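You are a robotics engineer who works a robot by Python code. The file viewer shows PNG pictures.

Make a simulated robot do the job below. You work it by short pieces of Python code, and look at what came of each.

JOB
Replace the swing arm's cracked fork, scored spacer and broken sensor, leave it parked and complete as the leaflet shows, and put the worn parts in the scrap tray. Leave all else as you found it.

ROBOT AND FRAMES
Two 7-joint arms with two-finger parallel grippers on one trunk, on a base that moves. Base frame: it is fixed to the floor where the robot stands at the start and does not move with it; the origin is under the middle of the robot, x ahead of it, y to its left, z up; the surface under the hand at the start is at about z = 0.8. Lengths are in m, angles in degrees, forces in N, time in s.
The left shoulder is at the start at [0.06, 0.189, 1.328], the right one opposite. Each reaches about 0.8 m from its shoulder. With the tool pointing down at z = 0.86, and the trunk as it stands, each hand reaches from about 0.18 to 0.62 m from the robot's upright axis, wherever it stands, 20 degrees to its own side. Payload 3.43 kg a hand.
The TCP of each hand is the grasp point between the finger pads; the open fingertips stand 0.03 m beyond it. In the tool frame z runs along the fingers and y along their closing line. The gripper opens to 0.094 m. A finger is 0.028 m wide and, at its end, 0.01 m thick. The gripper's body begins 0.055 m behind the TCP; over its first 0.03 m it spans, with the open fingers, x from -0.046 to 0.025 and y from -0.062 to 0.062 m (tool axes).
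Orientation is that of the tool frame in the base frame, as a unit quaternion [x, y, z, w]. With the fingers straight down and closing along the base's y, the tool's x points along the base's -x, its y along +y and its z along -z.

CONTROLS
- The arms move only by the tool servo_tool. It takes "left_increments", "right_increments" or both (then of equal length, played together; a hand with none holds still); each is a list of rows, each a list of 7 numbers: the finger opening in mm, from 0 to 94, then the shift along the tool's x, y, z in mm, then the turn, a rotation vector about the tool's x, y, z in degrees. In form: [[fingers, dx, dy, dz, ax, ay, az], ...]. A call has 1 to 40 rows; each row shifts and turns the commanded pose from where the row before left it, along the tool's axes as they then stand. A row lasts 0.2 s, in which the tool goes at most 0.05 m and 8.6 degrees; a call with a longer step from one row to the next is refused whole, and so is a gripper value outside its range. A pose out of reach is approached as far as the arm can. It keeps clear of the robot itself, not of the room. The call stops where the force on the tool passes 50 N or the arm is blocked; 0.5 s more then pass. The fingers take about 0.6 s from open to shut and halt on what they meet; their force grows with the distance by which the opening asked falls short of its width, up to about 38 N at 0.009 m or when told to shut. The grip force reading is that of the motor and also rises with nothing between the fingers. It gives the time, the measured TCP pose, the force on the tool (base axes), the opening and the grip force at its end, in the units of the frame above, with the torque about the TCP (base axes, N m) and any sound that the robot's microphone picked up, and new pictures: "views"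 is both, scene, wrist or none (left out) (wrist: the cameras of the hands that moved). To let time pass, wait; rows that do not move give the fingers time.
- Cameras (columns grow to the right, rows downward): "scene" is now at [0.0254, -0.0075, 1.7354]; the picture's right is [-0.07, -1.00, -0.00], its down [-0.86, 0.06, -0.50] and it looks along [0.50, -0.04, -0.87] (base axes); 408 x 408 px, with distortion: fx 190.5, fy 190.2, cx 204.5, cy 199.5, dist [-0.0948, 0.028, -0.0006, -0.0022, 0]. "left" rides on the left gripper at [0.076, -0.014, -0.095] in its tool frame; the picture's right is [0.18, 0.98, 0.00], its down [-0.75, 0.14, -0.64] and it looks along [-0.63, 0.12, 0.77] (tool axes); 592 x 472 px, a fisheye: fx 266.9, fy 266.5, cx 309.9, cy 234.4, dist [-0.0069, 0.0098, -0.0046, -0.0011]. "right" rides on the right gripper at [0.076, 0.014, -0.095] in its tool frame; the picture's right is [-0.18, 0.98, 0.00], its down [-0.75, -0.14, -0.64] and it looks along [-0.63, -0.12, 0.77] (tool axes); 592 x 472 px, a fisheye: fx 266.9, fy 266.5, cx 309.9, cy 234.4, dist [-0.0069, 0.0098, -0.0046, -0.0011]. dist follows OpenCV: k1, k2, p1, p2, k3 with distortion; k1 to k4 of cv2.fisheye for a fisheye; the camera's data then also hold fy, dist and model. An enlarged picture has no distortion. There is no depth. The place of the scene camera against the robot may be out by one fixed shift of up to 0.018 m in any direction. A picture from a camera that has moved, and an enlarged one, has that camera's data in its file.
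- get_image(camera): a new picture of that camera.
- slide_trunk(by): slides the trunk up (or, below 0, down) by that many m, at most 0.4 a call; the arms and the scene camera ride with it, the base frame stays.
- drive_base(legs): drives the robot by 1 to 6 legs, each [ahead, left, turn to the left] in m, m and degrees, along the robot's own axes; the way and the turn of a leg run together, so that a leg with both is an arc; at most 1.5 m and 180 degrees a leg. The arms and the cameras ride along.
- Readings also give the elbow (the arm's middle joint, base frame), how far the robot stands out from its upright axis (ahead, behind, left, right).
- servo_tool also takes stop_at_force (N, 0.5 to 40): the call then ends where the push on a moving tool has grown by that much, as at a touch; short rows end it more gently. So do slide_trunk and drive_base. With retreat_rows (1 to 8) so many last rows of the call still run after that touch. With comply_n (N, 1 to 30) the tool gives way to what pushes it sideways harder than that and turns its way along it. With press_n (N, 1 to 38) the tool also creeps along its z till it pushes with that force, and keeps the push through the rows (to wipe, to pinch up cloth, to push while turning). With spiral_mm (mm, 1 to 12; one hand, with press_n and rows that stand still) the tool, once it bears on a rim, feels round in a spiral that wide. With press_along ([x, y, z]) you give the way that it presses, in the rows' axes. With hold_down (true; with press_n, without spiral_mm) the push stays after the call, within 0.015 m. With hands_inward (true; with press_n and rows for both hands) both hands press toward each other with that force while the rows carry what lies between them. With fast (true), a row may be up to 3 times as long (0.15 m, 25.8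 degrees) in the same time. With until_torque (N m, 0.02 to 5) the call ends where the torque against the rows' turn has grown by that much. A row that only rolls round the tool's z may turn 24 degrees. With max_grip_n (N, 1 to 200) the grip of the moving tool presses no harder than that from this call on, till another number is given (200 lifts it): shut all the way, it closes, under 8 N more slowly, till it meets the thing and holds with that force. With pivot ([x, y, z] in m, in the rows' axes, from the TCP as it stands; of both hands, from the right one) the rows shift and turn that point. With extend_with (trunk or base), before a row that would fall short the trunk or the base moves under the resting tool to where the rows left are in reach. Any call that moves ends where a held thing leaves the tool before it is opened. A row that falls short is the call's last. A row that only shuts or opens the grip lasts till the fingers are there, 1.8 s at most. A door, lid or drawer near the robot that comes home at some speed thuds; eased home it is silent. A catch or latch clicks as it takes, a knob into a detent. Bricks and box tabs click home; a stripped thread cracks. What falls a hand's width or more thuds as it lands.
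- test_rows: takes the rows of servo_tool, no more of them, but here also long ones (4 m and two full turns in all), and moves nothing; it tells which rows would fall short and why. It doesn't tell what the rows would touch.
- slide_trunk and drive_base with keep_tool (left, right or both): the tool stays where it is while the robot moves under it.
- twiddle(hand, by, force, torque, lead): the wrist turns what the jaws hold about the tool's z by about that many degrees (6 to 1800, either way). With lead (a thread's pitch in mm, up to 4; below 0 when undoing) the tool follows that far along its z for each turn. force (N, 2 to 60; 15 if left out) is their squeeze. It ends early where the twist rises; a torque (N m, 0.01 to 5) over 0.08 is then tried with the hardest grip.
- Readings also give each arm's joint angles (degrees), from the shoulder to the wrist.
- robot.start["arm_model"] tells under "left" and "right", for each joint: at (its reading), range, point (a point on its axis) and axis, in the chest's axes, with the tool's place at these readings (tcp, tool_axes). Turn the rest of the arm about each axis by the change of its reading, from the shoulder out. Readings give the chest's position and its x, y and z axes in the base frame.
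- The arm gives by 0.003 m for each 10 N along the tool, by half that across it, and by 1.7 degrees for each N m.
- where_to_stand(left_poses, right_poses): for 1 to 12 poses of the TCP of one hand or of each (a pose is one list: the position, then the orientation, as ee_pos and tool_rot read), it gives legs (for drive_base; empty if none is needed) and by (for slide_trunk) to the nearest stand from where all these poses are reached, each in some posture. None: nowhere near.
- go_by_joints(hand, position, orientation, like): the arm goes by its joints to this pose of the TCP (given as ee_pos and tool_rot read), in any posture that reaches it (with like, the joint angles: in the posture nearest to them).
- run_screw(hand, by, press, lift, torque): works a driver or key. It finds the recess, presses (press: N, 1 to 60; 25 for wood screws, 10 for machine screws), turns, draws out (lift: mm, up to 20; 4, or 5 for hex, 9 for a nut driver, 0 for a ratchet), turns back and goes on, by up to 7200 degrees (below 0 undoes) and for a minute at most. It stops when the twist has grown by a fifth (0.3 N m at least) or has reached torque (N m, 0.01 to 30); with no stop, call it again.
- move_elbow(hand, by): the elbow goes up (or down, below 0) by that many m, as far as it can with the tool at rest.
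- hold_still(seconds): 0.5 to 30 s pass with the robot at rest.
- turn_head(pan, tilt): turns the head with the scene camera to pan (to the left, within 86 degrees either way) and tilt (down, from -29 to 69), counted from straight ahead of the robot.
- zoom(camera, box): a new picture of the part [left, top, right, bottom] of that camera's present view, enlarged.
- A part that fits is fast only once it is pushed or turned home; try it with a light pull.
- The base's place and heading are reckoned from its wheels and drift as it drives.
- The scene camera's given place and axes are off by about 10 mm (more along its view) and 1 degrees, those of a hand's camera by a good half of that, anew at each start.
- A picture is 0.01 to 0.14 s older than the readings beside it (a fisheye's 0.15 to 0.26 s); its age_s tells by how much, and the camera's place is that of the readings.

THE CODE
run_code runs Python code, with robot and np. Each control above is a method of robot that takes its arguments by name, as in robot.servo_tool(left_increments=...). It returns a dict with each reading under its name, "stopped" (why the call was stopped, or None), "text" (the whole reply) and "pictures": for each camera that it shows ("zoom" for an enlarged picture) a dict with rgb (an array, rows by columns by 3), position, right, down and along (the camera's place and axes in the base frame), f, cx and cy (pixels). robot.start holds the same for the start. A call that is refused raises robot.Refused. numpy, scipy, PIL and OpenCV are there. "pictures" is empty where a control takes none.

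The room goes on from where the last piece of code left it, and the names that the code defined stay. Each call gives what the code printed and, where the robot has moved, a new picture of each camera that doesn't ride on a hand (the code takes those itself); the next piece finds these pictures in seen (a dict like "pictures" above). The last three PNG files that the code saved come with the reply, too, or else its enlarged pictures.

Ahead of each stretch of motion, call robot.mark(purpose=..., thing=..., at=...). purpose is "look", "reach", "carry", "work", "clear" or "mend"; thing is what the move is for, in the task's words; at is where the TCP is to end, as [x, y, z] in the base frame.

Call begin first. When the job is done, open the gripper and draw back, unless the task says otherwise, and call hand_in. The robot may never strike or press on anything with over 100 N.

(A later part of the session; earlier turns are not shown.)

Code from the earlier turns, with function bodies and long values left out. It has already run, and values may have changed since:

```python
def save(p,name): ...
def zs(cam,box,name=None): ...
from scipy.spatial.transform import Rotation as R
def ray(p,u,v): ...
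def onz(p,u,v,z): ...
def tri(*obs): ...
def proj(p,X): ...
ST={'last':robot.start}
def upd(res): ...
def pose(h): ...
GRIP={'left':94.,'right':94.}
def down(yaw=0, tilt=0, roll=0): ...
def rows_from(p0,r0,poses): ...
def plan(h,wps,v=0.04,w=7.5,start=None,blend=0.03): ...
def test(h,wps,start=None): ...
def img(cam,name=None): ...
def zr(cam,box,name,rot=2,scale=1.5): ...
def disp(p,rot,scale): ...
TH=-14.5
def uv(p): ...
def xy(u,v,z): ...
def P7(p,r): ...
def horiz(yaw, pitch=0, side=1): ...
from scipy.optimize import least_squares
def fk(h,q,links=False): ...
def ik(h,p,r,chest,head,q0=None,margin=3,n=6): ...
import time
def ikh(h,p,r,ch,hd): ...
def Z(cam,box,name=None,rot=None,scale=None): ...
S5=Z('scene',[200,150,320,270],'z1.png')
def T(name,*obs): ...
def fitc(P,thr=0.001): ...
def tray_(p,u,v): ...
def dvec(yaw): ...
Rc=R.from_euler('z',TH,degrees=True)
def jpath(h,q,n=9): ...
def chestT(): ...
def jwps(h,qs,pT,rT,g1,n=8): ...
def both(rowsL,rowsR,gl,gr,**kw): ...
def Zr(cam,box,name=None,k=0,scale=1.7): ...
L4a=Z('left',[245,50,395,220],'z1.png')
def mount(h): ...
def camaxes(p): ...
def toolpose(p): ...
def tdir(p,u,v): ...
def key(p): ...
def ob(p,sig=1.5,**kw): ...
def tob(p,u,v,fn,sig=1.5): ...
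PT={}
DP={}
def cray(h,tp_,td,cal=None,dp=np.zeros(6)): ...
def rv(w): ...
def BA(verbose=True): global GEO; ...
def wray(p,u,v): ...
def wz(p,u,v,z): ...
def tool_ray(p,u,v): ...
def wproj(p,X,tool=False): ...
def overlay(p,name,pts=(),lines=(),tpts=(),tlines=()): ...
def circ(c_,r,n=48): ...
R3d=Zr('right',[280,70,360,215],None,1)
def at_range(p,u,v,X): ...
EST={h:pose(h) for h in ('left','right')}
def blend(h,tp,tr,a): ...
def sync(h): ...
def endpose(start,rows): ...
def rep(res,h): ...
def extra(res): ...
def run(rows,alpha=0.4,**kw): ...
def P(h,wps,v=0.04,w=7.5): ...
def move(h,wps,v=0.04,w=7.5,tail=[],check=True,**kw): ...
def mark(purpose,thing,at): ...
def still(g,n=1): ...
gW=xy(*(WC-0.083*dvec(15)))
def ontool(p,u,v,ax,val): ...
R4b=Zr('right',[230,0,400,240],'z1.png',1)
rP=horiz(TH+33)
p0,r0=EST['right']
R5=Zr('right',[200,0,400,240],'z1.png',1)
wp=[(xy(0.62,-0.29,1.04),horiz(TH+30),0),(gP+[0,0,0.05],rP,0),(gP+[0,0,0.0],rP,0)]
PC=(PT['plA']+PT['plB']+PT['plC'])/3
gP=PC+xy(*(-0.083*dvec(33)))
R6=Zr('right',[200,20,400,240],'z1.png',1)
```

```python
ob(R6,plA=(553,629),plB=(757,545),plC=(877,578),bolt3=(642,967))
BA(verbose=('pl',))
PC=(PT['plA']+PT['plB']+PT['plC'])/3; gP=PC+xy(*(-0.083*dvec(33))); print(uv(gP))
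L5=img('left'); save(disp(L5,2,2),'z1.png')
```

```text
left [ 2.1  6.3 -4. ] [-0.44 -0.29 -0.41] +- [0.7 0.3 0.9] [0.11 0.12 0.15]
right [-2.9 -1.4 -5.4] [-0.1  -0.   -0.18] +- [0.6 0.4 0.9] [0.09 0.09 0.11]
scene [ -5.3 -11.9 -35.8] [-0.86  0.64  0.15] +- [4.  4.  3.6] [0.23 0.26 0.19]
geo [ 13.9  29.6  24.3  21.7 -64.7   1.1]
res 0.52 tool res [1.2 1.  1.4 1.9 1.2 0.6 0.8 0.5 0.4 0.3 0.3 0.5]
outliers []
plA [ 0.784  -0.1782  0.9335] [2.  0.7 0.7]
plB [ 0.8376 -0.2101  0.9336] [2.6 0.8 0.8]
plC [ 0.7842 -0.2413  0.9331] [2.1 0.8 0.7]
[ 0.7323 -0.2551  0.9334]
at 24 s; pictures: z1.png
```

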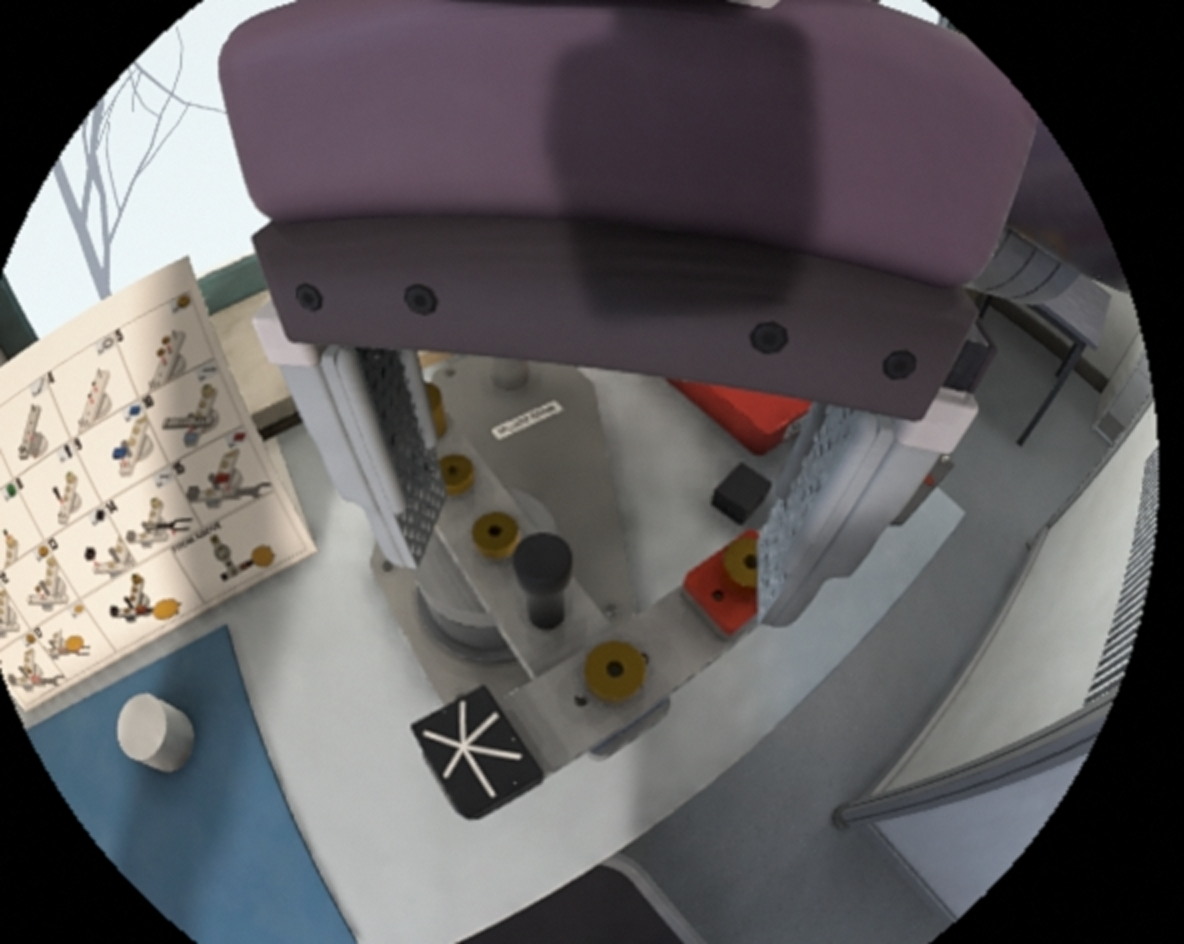

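```python
res=move('right',[(gP+[0,0,0.006],rP,0,0.012),(gP+[0,0,0.0008],rP,0,0.004)],stop_at_force=4)
R7=Zr('right',[200,20,400,240],'z1.png',1); print(uv(toolpose(R7)[0]))
```

```text
right uv [ 0.7318 -0.2528  0.9333] eul [-56.9   0.   89.9] F [0.5, 0.8, 0.3] T [-0.03, -0.04, 0.01] w 0.0 gf 27.0 q [40, 111, 1, 29, -76, -79, 127] stop: None t 25.9
   off target mm [-0.5  2.3 -0.9] deg [-0.05  0.1   0.14]
[ 0.7326 -0.2536  0.934 ]
at 26 s; pictures: scene, z1.png
```

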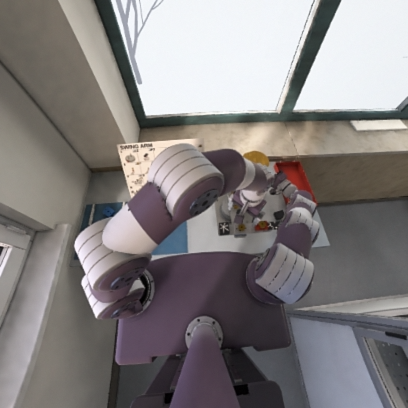

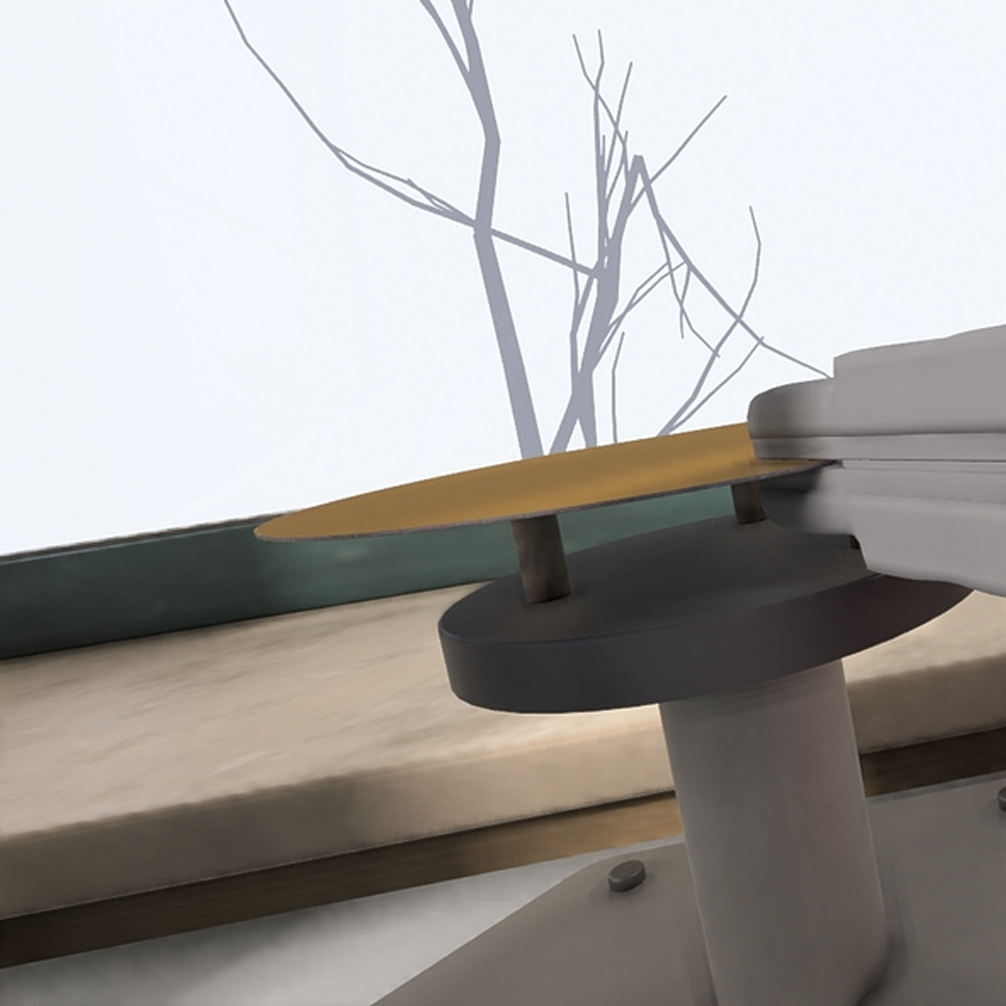

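```python
ch=np.array(ST['last']['chest position'])
WAFER_PLAT=((toolpose(R7)[0]+EST['right'][0])/2,EST['right'][1])
p0,r0=EST['right']
def gap(p,r,q0):
    q,e=ik('right',p,r,ch,TH,q0=q0,n=1); _,_,pts=fk('right',q,True); a_,b_=[uv(ch+Rc.apply(pts[i])) for i in (5,3)]
    t=np.linspace(0,1,30); S_=a_+t[:,None]*(b_-a_); E_=np.array([[0.462,v,0.956] for v in np.linspace(-0.372,-0.24,20)])
    print(q.round(0),round(e,1),'wrist',a_.round(3),'gap',(np.linalg.norm(S_[:,None]-E_[None],axis=2).min(1)-(0.04+0.014*t)).min().round(3))
qn=ST['last']['right_joint angles']
gap(p0,r0,qn)
for yaw,dd in ((33,0.03),(38,0.03),(42,0.03)):
    gap(p0+xy(*(-dd*dvec(45))),horiz(TH+yaw),qn)
```

```text
[ 39. 112.   1.  29. -76. -79. 127.] 0.9 wrist [ 0.56  -0.365  0.935] gap 0.019
[ 43. 110.   2.  30. -79. -81. 126.] 1.3 wrist [ 0.538 -0.386  0.935] gap 0.006
[ 43. 125. -12.  20. -84. -83. 138.] 4.2 wrist [ 0.546 -0.398  0.938] gap 0.0
[ 44. 124. -12.  20. -87. -84. 139.] 11.8 wrist [ 0.548 -0.401  0.944] gap 0.006
at 26 s; pictures: none, as the robot has not moved
```

```python
tip0=p0+r0.apply([0,0,0.03])
def tipose(dd,dz,yaw,pitch):
    r=horiz(TH+yaw,pitch); return tip0+xy(*(-dd*dvec(36)))+[0,0,dz]-r.apply([0,0,0.03]),r
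wp=[(*tipose(0.012,0,33,4),14,0.008),(*tipose(0.034,0.0,33,11),14,0.012),(*tipose(0.07,0.06,28,22),40,0.03)]
for w in wp: gap(w[0],w[1],qn)
rows=still(14,2)+plan('right',wp,start=EST['right'])[0]
for r_ in rows[2:]: r_[0]=max(r_[0],14)
print(len(rows),robot.test_rows(right_increments=rows)['text'])
q1,e=ik('right',wp[-1][0],wp[-1][1],ch,TH,q0=qn,n=1)
wait=xy(0.47,-0.38,1.08); rwait=down(TH-90)
q2,e=ik('right',wait,rwait,ch,TH,q0=[50,40,20,80,0,35,40],n=1); print(q1.round(0),q2.round(0),e)
for t in np.linspace(0,1,9):
    p,A,pts=fk('right',q1+(q2-q1)*t,True); print(round(t,2),'tip',uv(ch+Rc.apply(p+A[:,2]*0.03)).round(3),'cam',uv(ch+Rc.apply(p+A@np.array([0.076,0.014,-0.095]))).round(3),'wrist',uv(ch+Rc.apply(pts[5])).round(3))
```

```text
[ 41. 109.   2.  31. -80. -78. 127.] 4.8 wrist [ 0.554 -0.376  0.945] gap 0.023
[ 43. 103.   5.  36. -86. -76. 127.] 13.2 wrist [ 0.544 -0.395  0.964] gap 0.029
[ 45.  73.   6.  78. -83. -63. 114.] 0.0 wrist [ 0.508 -0.381  1.082] gap 0.094
9 every row is in reach
[ 45.  73.   6.  78. -83. -63. 114.] [49. 32. 21. 90. -0. 37. 41.] 7.825967914799771e-08
0.0 tip [ 0.701 -0.279  0.994] cam [ 0.567 -0.264  1.054] wrist [ 0.508 -0.381  1.082]
0.12 tip [ 0.709 -0.343  0.996] cam [ 0.585 -0.29   1.055] wrist [ 0.508 -0.386  1.109]
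0.25 tip [ 0.697 -0.401  1.   ] cam [ 0.591 -0.319  1.059] wrist [ 0.506 -0.389  1.136]
0.38 tip [ 0.667 -0.448  1.005] cam [ 0.584 -0.343  1.067] wrist [ 0.503 -0.391  1.163]
0.5 tip [ 0.625 -0.475  1.01 ] cam [ 0.567 -0.359  1.078] wrist [ 0.498 -0.391  1.189]
0.62 tip [ 0.578 -0.481  1.015] cam [ 0.545 -0.362  1.093] wrist [ 0.493 -0.39   1.214]
0.75 tip [ 0.533 -0.465  1.022] cam [ 0.521 -0.352  1.114] wrist [ 0.486 -0.388  1.239]
0.88 tip [ 0.495 -0.43   1.032] cam [ 0.5   -0.331  1.141] wrist [ 0.479 -0.385  1.262]
1.0 tip [ 0.47 -0.38  1.05] cam [ 0.484 -0.304  1.175] wrist [ 0.47  -0.38   1.285]
at 26 s; pictures: scene
```

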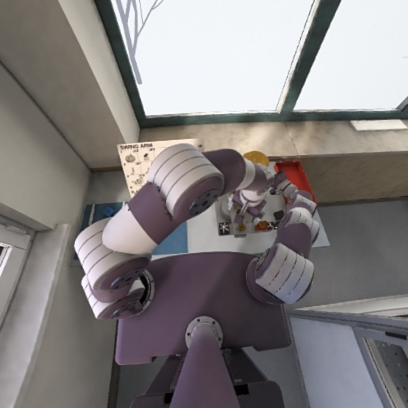

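```python
mark('clear','wafer',wp[-1][0])
for r_ in rows[-3:]: pass
res=run({'right':rows[1:]},max_grip_n=200)
R8=Zr('right',[200,20,400,240],'z1.png',1)
assert not res['stopped']
mark('reach','cracked fork',wait)
res=upd(robot.go_by_joints(hand='right',position=[float(x) for x in wait],orientation=[float(x) for x in rwait.as_quat()],like=[float(x) for x in q2])); rep(res,'right'); extra(res); sync('right')
R9=img('right'); save(disp(R9,2,2),'z2.png')
S8=Z('scene',[205,145,325,265],'z3.png')
```

```text
right uv [ 0.673  -0.2934  1.0055] eul [-62.1   0.2  68.2] F [-0.8, 0.2, -0.7] T [-0.07, 0.01, -0.01] w 0.0397 gf 0.1 q [46, 66, 20, 71, -84, -64, 116] stop: None t 28.0
   off target mm [-3.1 -1.4  0.5] deg [ 0.31 -0.06 -0.09]
right uv [ 0.4701 -0.3797  1.0798] eul [-90.   -0.   -0.2] F [-0.8, 1.0, 0.5] T [-0.05, -0.01, 0.0] w 0.0397 gf 0.0 q [49, 34, 15, 94, 0, 37, 42] stop: None t 30.5
at 30 s; pictures: scene, z1.png, z2.png, z3.png
```

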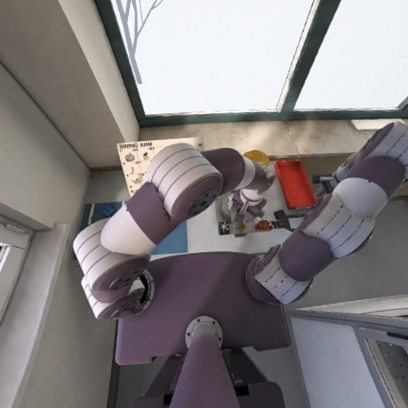

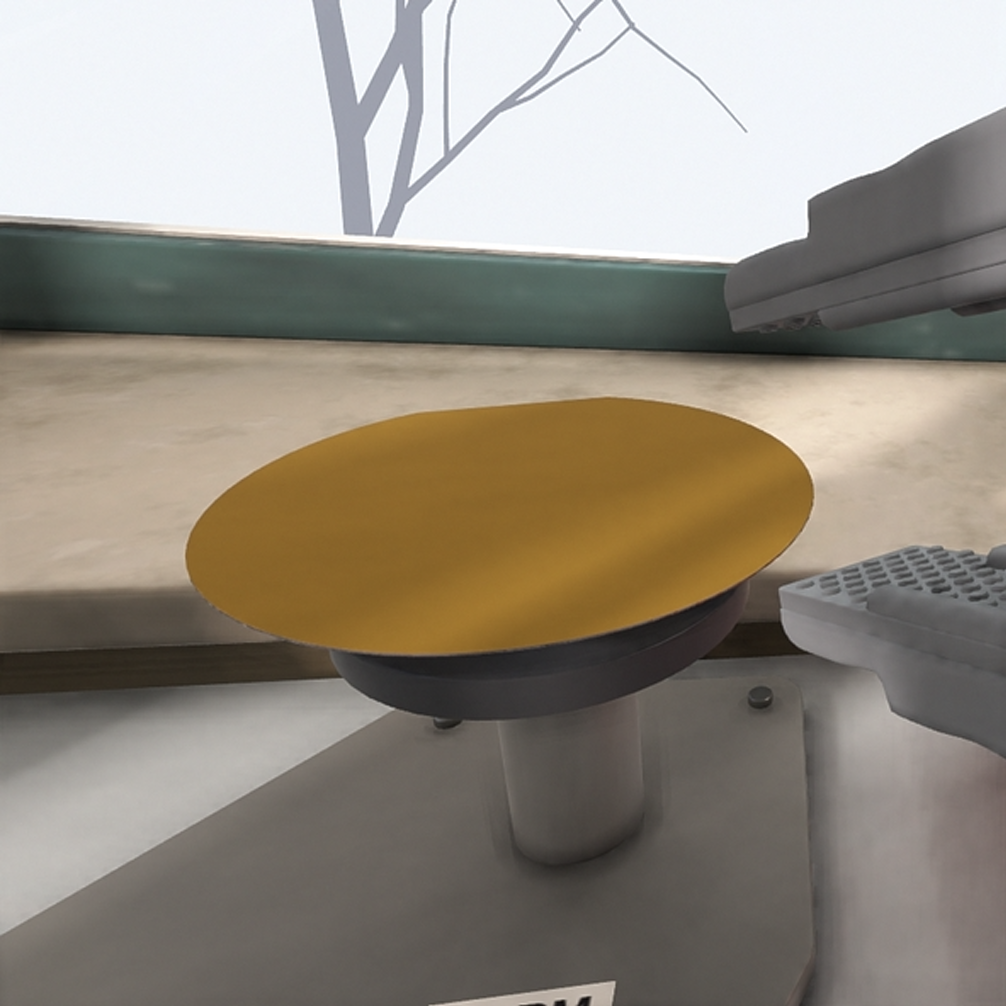

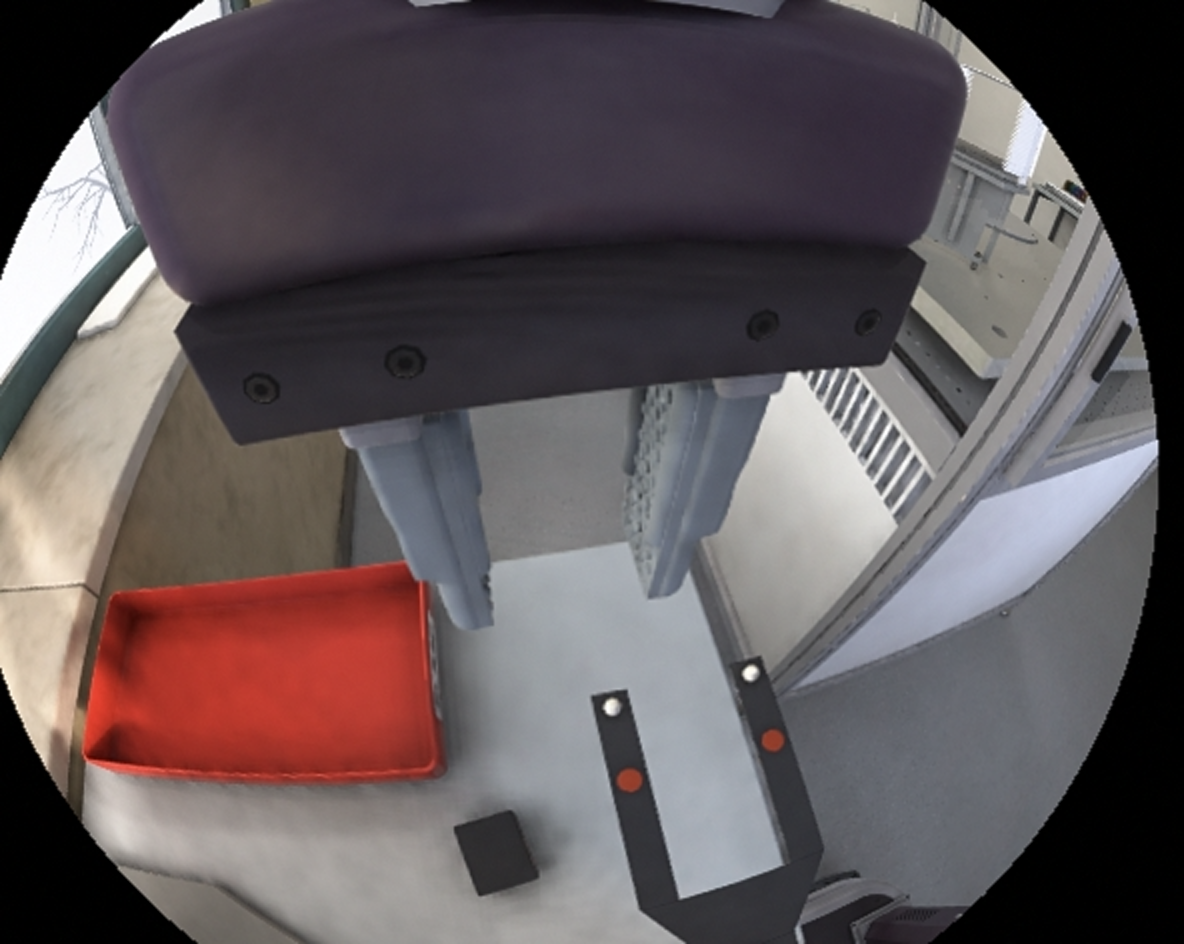

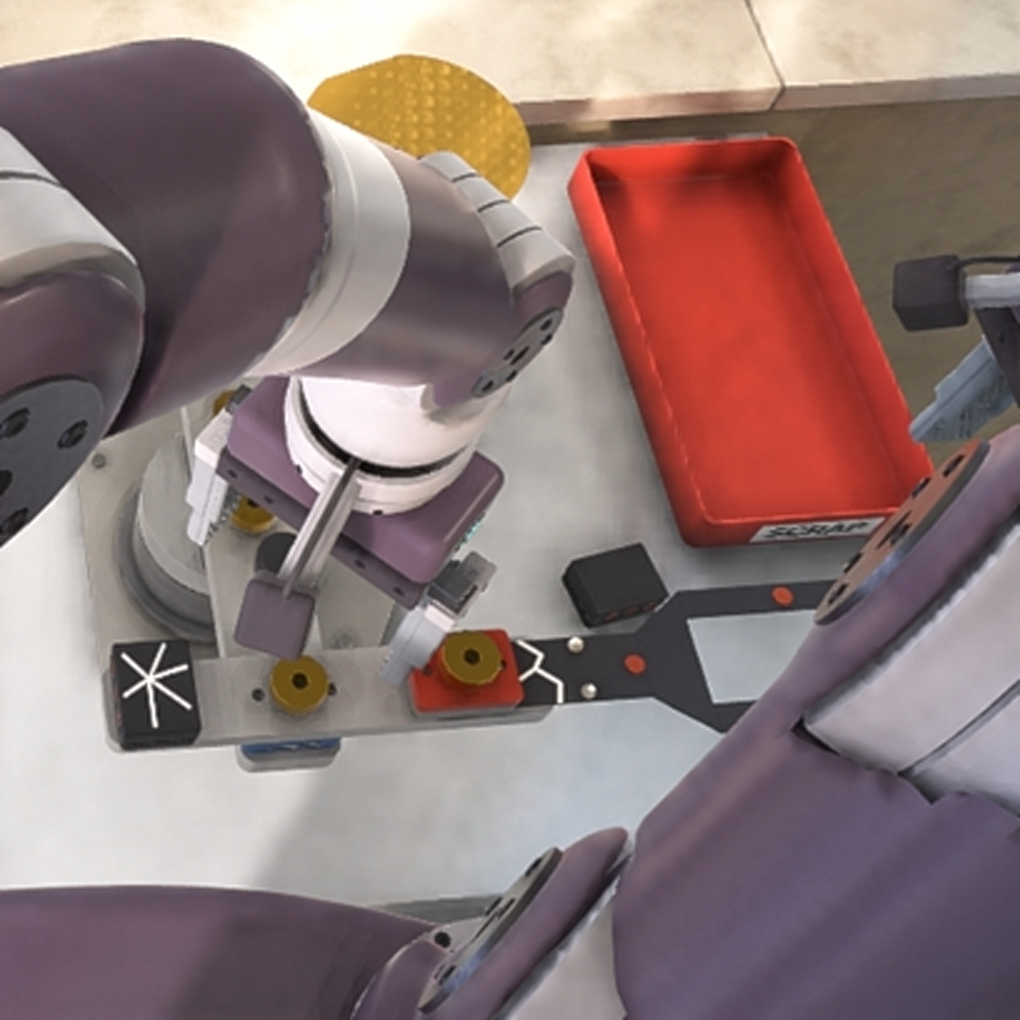

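```python
R9a=Z('right',[190,0,380,160],'z1.png')
FN=PT['forknut'].copy()
mark('reach','fork nut',FN+[0,0,0.0205])
res=move('left',[(FN+[0,0,0.055],down(TH-90),52)],v=0.03)
L6=Z('left',[200,40,420,240],'z2.png')
L6b=Z('left',[250,100,370,220],'z3.png')
```

```text
left uv [ 0.422  -0.1431  1.0395] eul [-89.9  -0.1   0.2] F [0.6, 0.0, 0.2] T [0.01, 0.0, 0.03] w 0.0522 gf 0.0 q [-64, 51, 20, 60, 0, 49, -26] stop: None t 32.6
   off target mm [ 0.8  0.8 -1.1] deg [-0.14 -0.18  0.12]
at 33 s; pictures: scene, z1.png, z2.png, z3.png
```

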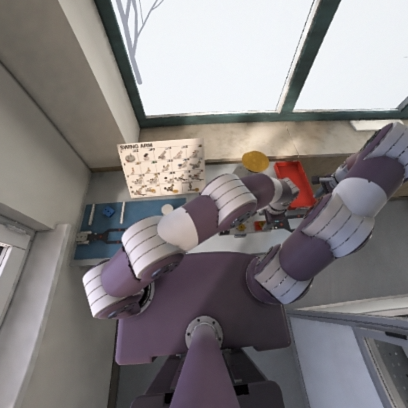

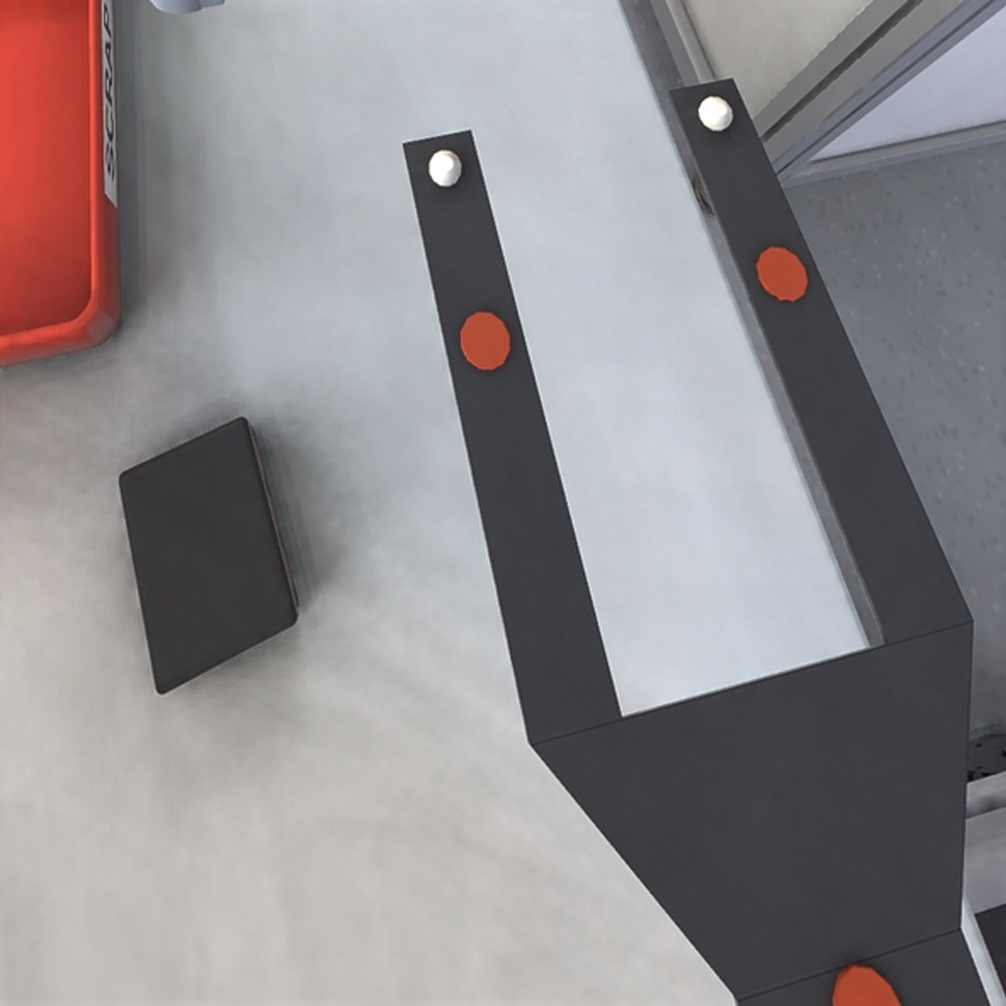

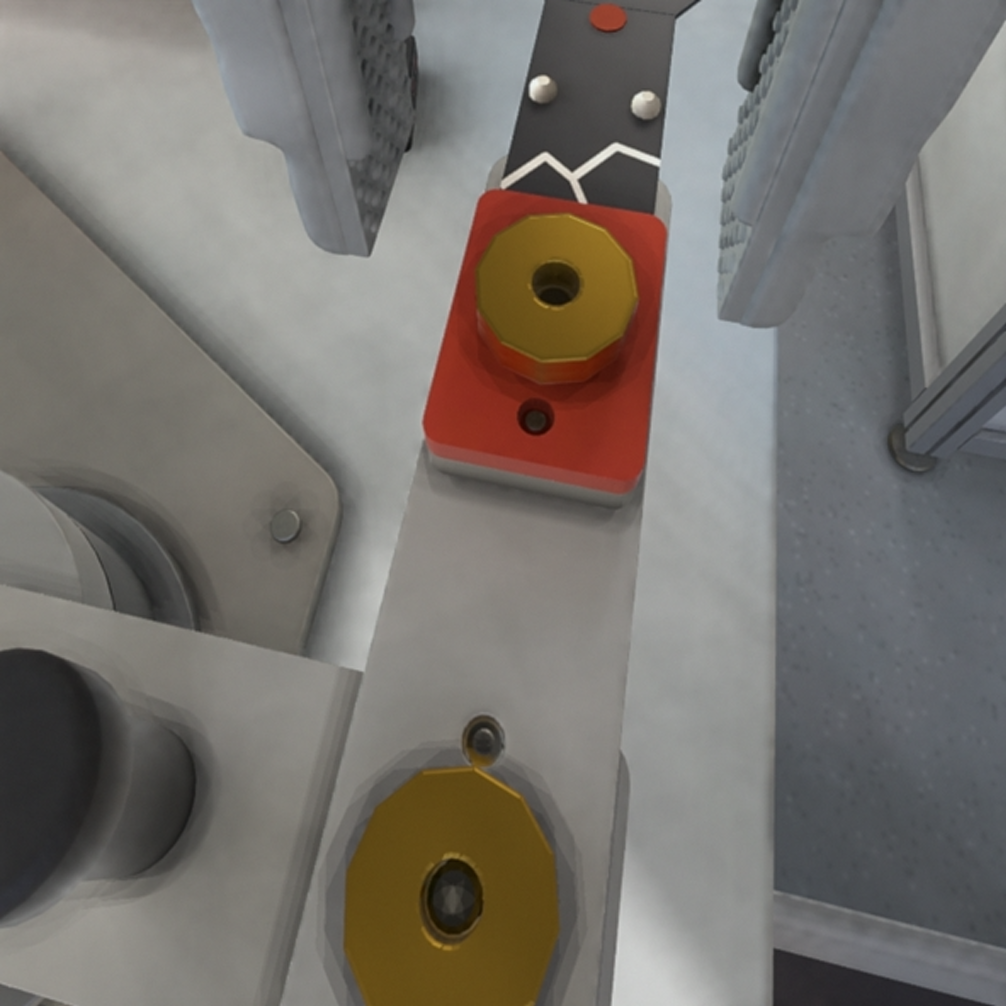

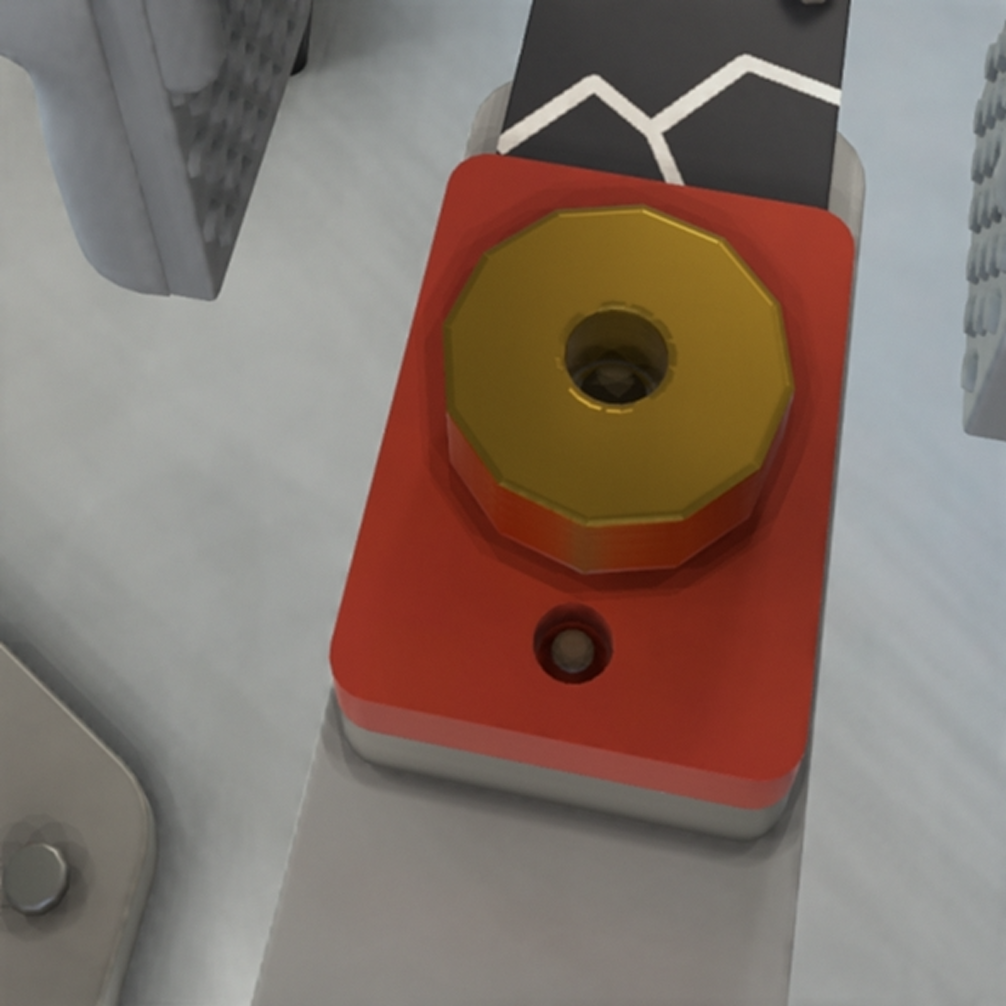

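```python
ob(L6,forknut=(556,284),clampL=(535,417),barR=(483,740),midnut=(452,899),bolt1=(286,526),pinF=(543,82),pinN=(648,97),crack=(573,178),padR=(608,17))
ob(L6b,2,forknut=(617,357),clampL=(573,644),bolt1=(35,878),crack=(652,130))
def fing(p,w,pts):
    for (u,v),sx,sy in pts: tob(p,u,v,(lambda sx,sy,w:lambda G:(sx*G[0],sy*(w/2+G[5]),G[1]))(sx,sy,w),3)
fing(L6,0.0522,[((369,255),1,1),((719,318),1,-1)])
fing(R3d,0.0238,[((682,447),1,1),((736,734),1,-1)])
ob(R9a,padF=(485,341),padN=(782,274),tipF=(446,165),tipN=(717,110))
ob(L4a,2,handle=(509,126)); ob(S5,2,handle=(312,562))
ob(S8,2,forknut=(472,656),midnut=(299,681),star=(150,682),padR=(634,664),padF=(782,596),pinF=(576,644),pinN=(589,690),barL=(257,694),bolt2=(99,461))
BA()
def on(p,z,*pts): return np.array([uv(wz(p,u,v,z)) for u,v in pts])
fn=on(L6b,PT['forknut'][2],(556,208),(642,206),(722,237),(778,305),(795,387),(759,468),(682,521),(587,527),(501,487),(448,413),(444,326),(485,252))
print('nut',fitc(fn[:,:2]),np.degrees(np.arctan2(*(fn[:,:2]-fn[:,:2].mean(0)).T[::-1]))%30)
print('clamp',on(L6b,PT['clampL'][2],(447,190),(333,650),(853,250),(803,750),(480,155),(820,208),(365,700),(760,780)))
print('handle',on(L4a,PT['handle'][2],(439,130),(579,126)))
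```

```text
left [ 2.   6.4 -4.1] [-0.39 -0.26 -0.41] +- [0.4 0.3 0.6] [0.1  0.1  0.12]
right [-2.9 -1.4 -5.5] [-0.12 -0.   -0.15] +- [0.4 0.3 0.6] [0.08 0.08 0.09]
scene [ -3.6 -12.2 -35.6] [-0.85  0.56  0.26] +- [3.5 3.4 3. ] [0.2  0.24 0.16]
geo [ 13.8  29.5  24.6  21.6 -64.9   1.1]
res 0.49 tool res [1.2 0.7 1.5 2.1 1.3 0.7 0.8 0.1 0.5 0.6 0.5 0.5 0.9 0.5 0.6 0.7]
outliers []
barL [ 0.4202 -0.0386  0.9564] [1.6 2.  8.1]
barR [ 0.4211 -0.0775  0.9524] [0.4 0.5 1.3]
bolt1 [ 0.5011 -0.129   0.8151] [0.6 0.5 0.9]
bolt2 [0.6396 0.0109 0.8207] [4.9 1.6 7.6]
bolt3 [ 0.8531 -0.1552  0.8152] [2.  0.7 1.2]
bolt4 [ 0.8601 -0.2676  0.8137] [9.9 2.4 2.7]
clampL [ 0.4208 -0.1245  0.9707] [0.3 0.4 0.8]
clampR [ 0.4206 -0.1628  0.9712] [0.5 0.4 0.7]
crack [ 0.4225 -0.1866  0.9559] [0.4 0.4 0.6]
forknut [ 0.4208 -0.1435  0.9859] [0.3 0.4 0.7]
handle [ 0.4837 -0.0591  0.9841] [ 5.1  4.7 11.5]
matc [0.3709 0.184  0.7992] [ 3.3  9.6 12.5]
midnut [ 0.421  -0.0584  0.9687] [0.4 0.4 0.8]
nut2 [ 0.5406 -0.0585  0.94  ] [1.  0.6 1.5]
padF [ 0.4526 -0.3281  0.9567] [0.5 0.5 0.7]
padR [ 0.4204 -0.2385  0.9571] [0.5 0.5 0.6]
pinF [ 0.4335 -0.21    0.9607] [0.4 0.4 0.4]
pinN [ 0.4073 -0.2102  0.9606] [0.4 0.4 0.4]
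plA [ 0.7835 -0.1782  0.9336] [1.9 0.6 0.7]
plB [ 0.8369 -0.2101  0.9337] [2.5 0.7 0.7]
plC [ 0.7836 -0.2412  0.9332] [1.9 0.7 0.7]
ring1 [ 0.5037 -0.2993  0.8178] [0.8 0.6 0.7]
ring2 [ 0.5062 -0.3122  0.8179] [0.8 0.6 0.7]
ring3 [ 0.5085 -0.3251  0.8179] [0.8 0.6 0.7]
star [0.4242 0.0199 0.9788] [0.5 0.5 1.1]
tipF [ 0.4526 -0.3607  0.9597] [0.5 0.7 1.2]
tipN [ 0.3889 -0.3609  0.9591] [0.6 0.6 1.1]
nut (array([ 0.4207, -0.1435,  0.015 ]), np.float64(5.382664471593156e-05)) [29.61    0.2327  0.8529 29.9265  0.2727 29.5846 29.2955  0.1531  0.8407  0.8139 29.8414 29.0213]
clamp [[ 0.4407 -0.1659  0.9707]
 [ 0.4406 -0.1201  0.9707]
 [ 0.4008 -0.1667  0.9707]
 [ 0.401  -0.1196  0.9707]
 [ 0.4383 -0.1705  0.9707]
 [ 0.4043 -0.1708  0.9707]
 [ 0.4369 -0.1167  0.9707]
 [ 0.4042 -0.1166  0.9707]]
handle [[ 0.4912 -0.0464  0.9841]
 [ 0.4754 -0.0714  0.9841]]
at 33 s; pictures: none, as the robot has not moved
```

```python
FN=xy(0.4207,-0.1435,0.9859); gFN=FN+[0,0,0.0205]
res=move('left',[(FN+[0,0,0.036],down(TH-105),42),(gFN,down(TH-105),40)],v=0.012)
L7=Z('left',[240,110,380,250],'z1.png')
overlay(L7,'z1.png',tpts=[(0,0,0.0205)],tlines=[circ((0,0,0.0205),0.015)])
```

```text
left uv [ 0.4198 -0.1447  1.0083] eul [-105.2   -0.1   -0.3] F [0.3, 0.3, -0.5] T [0.03, 0.01, -0.03] w 0.0401 gf 0.2 q [-64, 55, 20, 58, 0, 47, -42] stop: None t 35.1
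   off target mm [-0.9 -1.2  1.9] deg [ 0.    0.32 -0.24]
at 35 s; pictures: scene, z1.png
```

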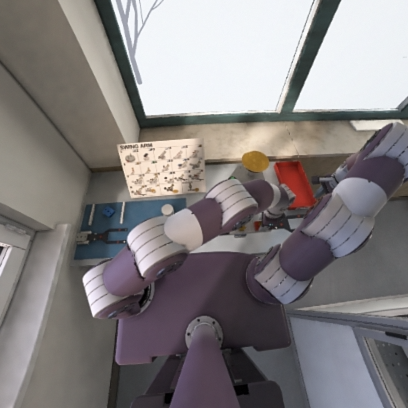

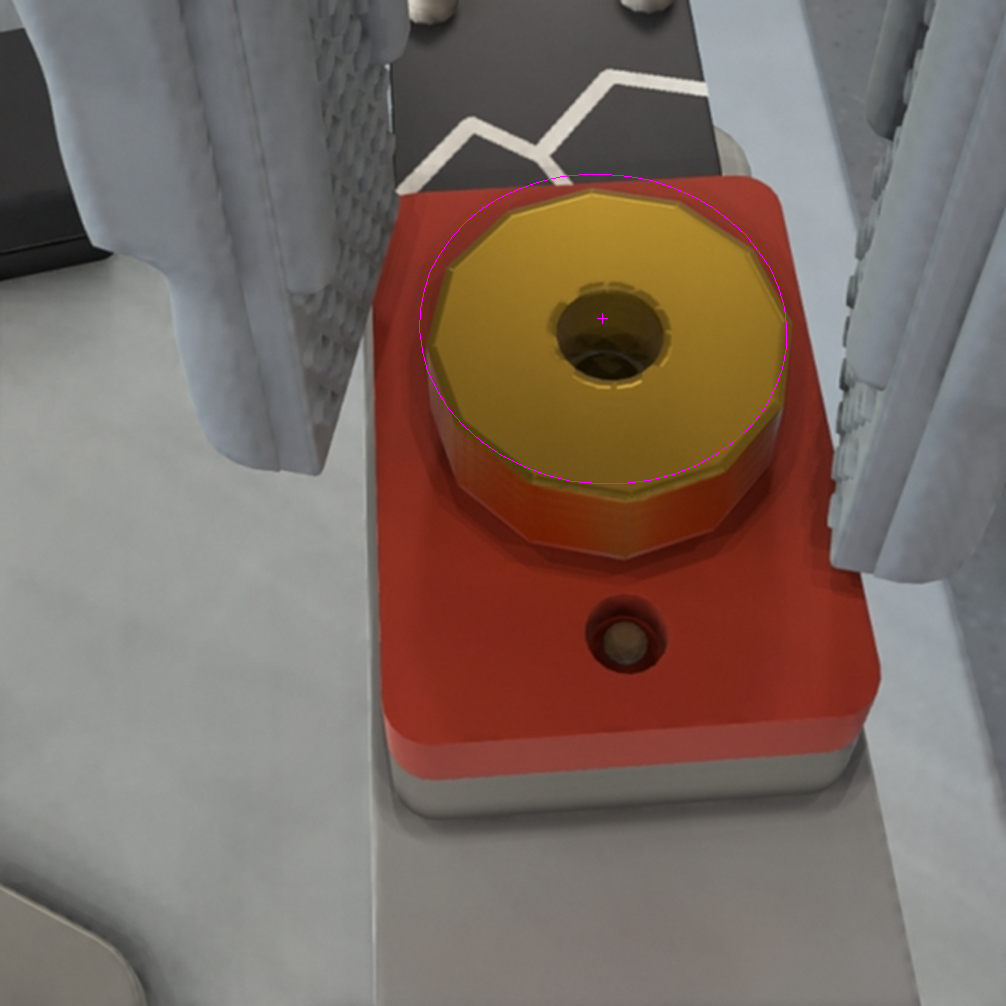

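```python
def refined(p):
    t,r=toolpose(p); dp=DP.get(key(p),np.zeros(6)); return t+dp[:3],R.from_rotvec(dp[3:])*r
ob(L7,2,forknut=(611,335),clampL=(626,634),crack=(541,154))
fing(L7,0.0401,[((318,474),1,1),((833,566),1,-1)])
t0=time.time(); BA(verbose=('fork','mid')); print(time.time()-t0)
t,r=refined(L7); print('tool',uv(t),'avg reading',uv(toolpose(L7)[0]),'nut in tool',r.inv().apply(PT['forknut']-t)*1000)
```

```text
left [ 2.4  6.3 -4.3] [-0.36 -0.23 -0.43] +- [0.4 0.2 0.6] [0.09 0.1  0.12]
right [-2.6 -1.4 -5.7] [-0.12  0.   -0.16] +- [0.4 0.3 0.5] [0.08 0.08 0.09]
scene [ -3.7 -11.8 -36. ] [-0.85  0.55  0.24] +- [3.5 3.3 2.9] [0.2  0.24 0.16]
geo [ 13.9  29.7  24.6  21.7 -64.9   1.2]
res 0.49 tool res [1.5 0.4 1.3 2.4 1.3 0.7 0.9 0.1 0.5 0.5 0.5 0.5 0.8 0.3 0.7 0.5 0.5 0.6]
outliers []
forknut [ 0.4202 -0.1432  0.9863] [0.3 0.4 0.7]
midnut [ 0.4205 -0.0582  0.969 ] [0.4 0.4 0.8]
0.3650820255279541
tool [ 0.4208 -0.1447  1.0074] avg reading [ 0.4194 -0.1449  1.0074] nut in tool [ 1.3312 -0.8604 21.0998]
at 35 s; pictures: none, as the robot has not moved
```

```python
mark('work','fork nut',gFN)
res=run({'left':[[35,1.2,-0.8,0.8,0,0,0]]})
res=upd(robot.twiddle(hand='left',by=-360,force=25,torque=0.8,lead=-1.5)); rep(res,'left'); extra(res); sync('left'); GRIP['left']=res['left_grip_width']*1000
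print([k for k in res.keys() if not k.startswith(('left_','right_'))])
L8=Z('left',[240,110,380,250]); overlay(L8,'z1.png',tpts=[(0,0,0.0205)],tlines=[circ((0,0,0.0205),0.015)])
```

```text
left uv [ 0.42   -0.1447  1.0073] eul [-105.2    0.1   -0.4] F [1.3, -0.1, -0.4] T [0.0, 0.0, 0.01] w 0.0355 gf 0.0 q [-64, 55, 20, 58, 0, 47, -42] stop: None t 35.7
   off target mm [ 0.1 -2.1  0.9] deg [ 0.16  0.19 -0.15]
left uv [ 0.4211 -0.147   1.0075] eul [74.1 -0.3  0.2] F [0.8, -0.1, 0.4] T [0.0, 0.05, 0.0] w 0.0441 gf 0.0 q [-64, 56, 20, 57, 0, 48, 138] stop: None t 58.2
   > fingers rolled: -360.0
   > strokes: 3
['stopped', 'text', 'time', 'trunk travel left (down, up)', 'robot x, y, heading', 'stands out', 'chest position', 'chest axes', 'head pan, tilt', 'fingers rolled', 'strokes', 'pictures']
at 58 s; pictures: scene, z1.png
```

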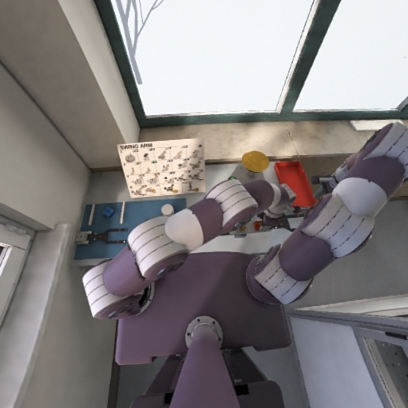

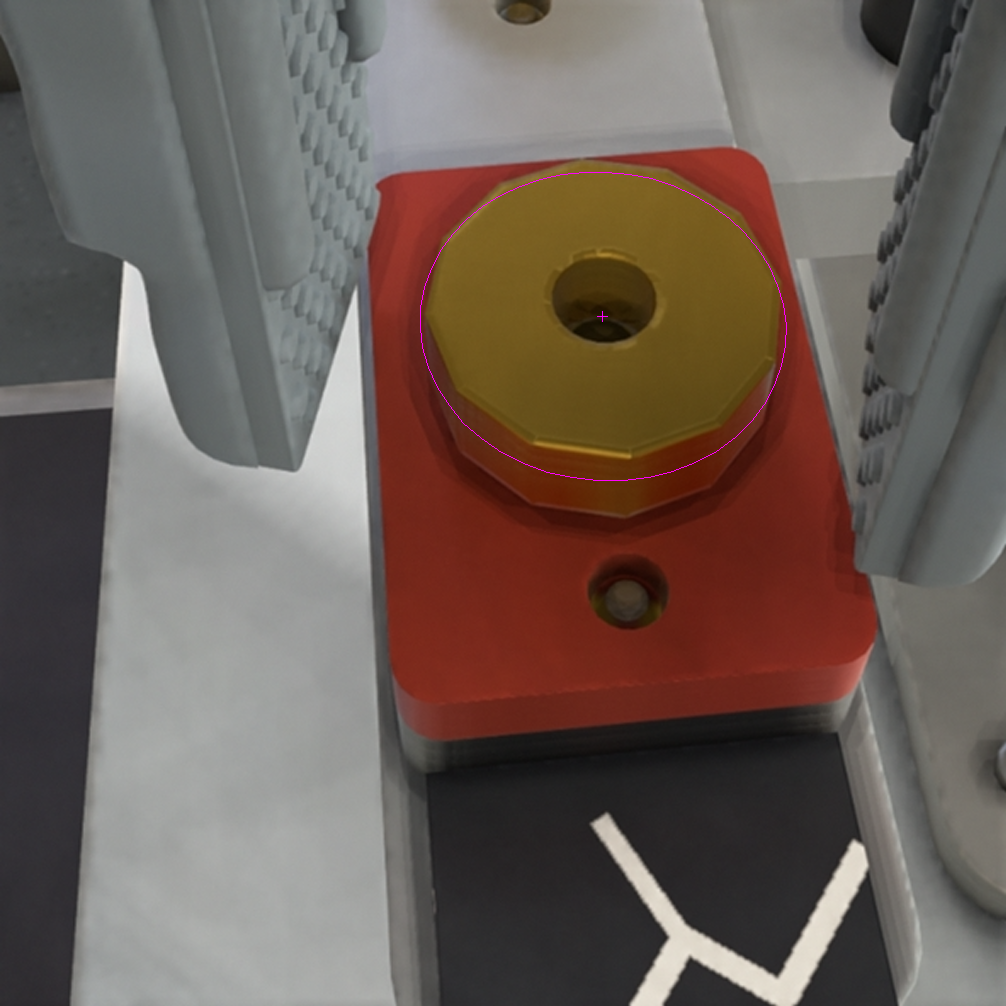

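```python
def solve_pose(p,obs,sig=2):
    """tool pose of this picture from known points {name or xyz:(u,v)}, with the reading as a weak prior"""
    tp_=toolpose(p); L_=[(PT[n] if isinstance(n,str) else np.array(n),tdir(p,*uv_)) for n,uv_ in obs]
    def f(dp):
        r=[dp/np.array([0.001]*3+[0.0015]*3)]
        for X,td in L_:
            o,d=cray(p['cam'],tp_,td,dp=dp); e=X-o; r.append((e/np.linalg.norm(e)-d)*p['f']/sig)
        return np.concatenate(r)
    s=least_squares(f,np.zeros(6),x_scale=0.001); DP[key(p)]=s.x
    print('dp',(uv(s.x[:3])*1000).round(1),np.degrees(s.x[3:]).round(2),'res',np.linalg.norm(s.fun[6:].reshape(-1,3),axis=1).round(1))
    return refined(p)
def height_at(p,u,v,X):
    o,d=wray(p,u,v); t=((X-o)[:2]@d[:2])/(d[:2]@d[:2]); Y=o+d*t; return uv(Y)
t,r=solve_pose(L8,[('clampR',(628,591)),('crack',(683,936)),('barR',(523,7))]); print(uv(t))
print(height_at(L8,605,299,PT['forknut']),uv(PT['forknut']))
```

```text
dp [-1.3  0.3  0.8] [-0.01 -0.   -0.2 ] res [2.  2.6 3.5]
[ 0.4196 -0.1468  1.0088]
[ 0.4203 -0.1432  0.9856] [ 0.4202 -0.1432  0.9863]
at 58 s; pictures: none, as the robot has not moved
```

```python
def nut_h(p,nut,hole,sp=0.019,z=0.9712):
    H=wz(p,*hole,z); N=wz(p,*nut,z); o,d=wray(p,*nut); dv=uv(N-H); du=uv(d)
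    ex=abs(dv[1])-sp; return ex/abs(du[1])*abs(du[2]), dv
print(nut_h(L6b,(617,357),(573,644)),nut_h(L7,(611,335),(626,634)),nut_h(L8,(605,299),(628,591)))
L8b=Z('left',[275,140,335,200],'z1.png'); print(res['text'])
L8c=Z('left',[200,30,420,250],'z2.png')
```

```text
(np.float64(0.015146186913223435), array([ 0.0005, -0.0267,  0.    ])) (np.float64(0.015144768745998669), array([-0.002 , -0.0286,  0.    ])) (np.float64(0.015372478744664792), array([0.0018, 0.0293, 0.    ]))
time: 58.2
left_ee_pos: [0.3709, -0.2478, 1.0075]
left_tool_rot: [-0.497, 0.868, 0.003, 0.001]
left_force: [0.8, -0.1, 0.4]
left_mean force: [-0.05, 0.24, -0.04]
left_wrist_torque: [0.0, 0.05, 0.0]
left_grip_width: 0.0441
left_grip_force: 0.0
left_joint angles: [-63.7, 55.6, 19.9, 57.0, 0.0, 47.6, 137.7]
left_elbow: [0.3258, -0.0272, 1.3727]
right_ee_pos: [0.3608, -0.4852, 1.0803]
right_tool_rot: [0.791, 0.612, -0.001, -0.001]
right_force: [0.3, -0.3, -0.1]
right_mean force: [0.03, 0.11, 0.06]
right_wrist_torque: [0.01, -0.02, 0.0]
right_grip_width: 0.0397
right_grip_force: 0.0
right_joint angles: [48.8, 34.1, 15.4, 93.8, -0.2, 36.5, 41.6]
right_elbow: [0.2726, -0.3119, 1.4811]
trunk travel left (down, up): [-0.848, 0.142]
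robot x, y, heading: [0.158, 0.0925, -14.6]
stands out: [0.393, 0.248, 0.276, 0.564]
chest position: [0.16, 0.0887, 1.2753]
chest axes: [[0.9683, -0.2496, -0.0011], [0.2496, 0.9683, 0.0024], [0.0005, -0.0026, 1.0]]
head pan, tilt: [-4.2, 60.0]
fingers rolled: -360.0
strokes: 3
at 58 s; pictures: z1.png, z2.png
```

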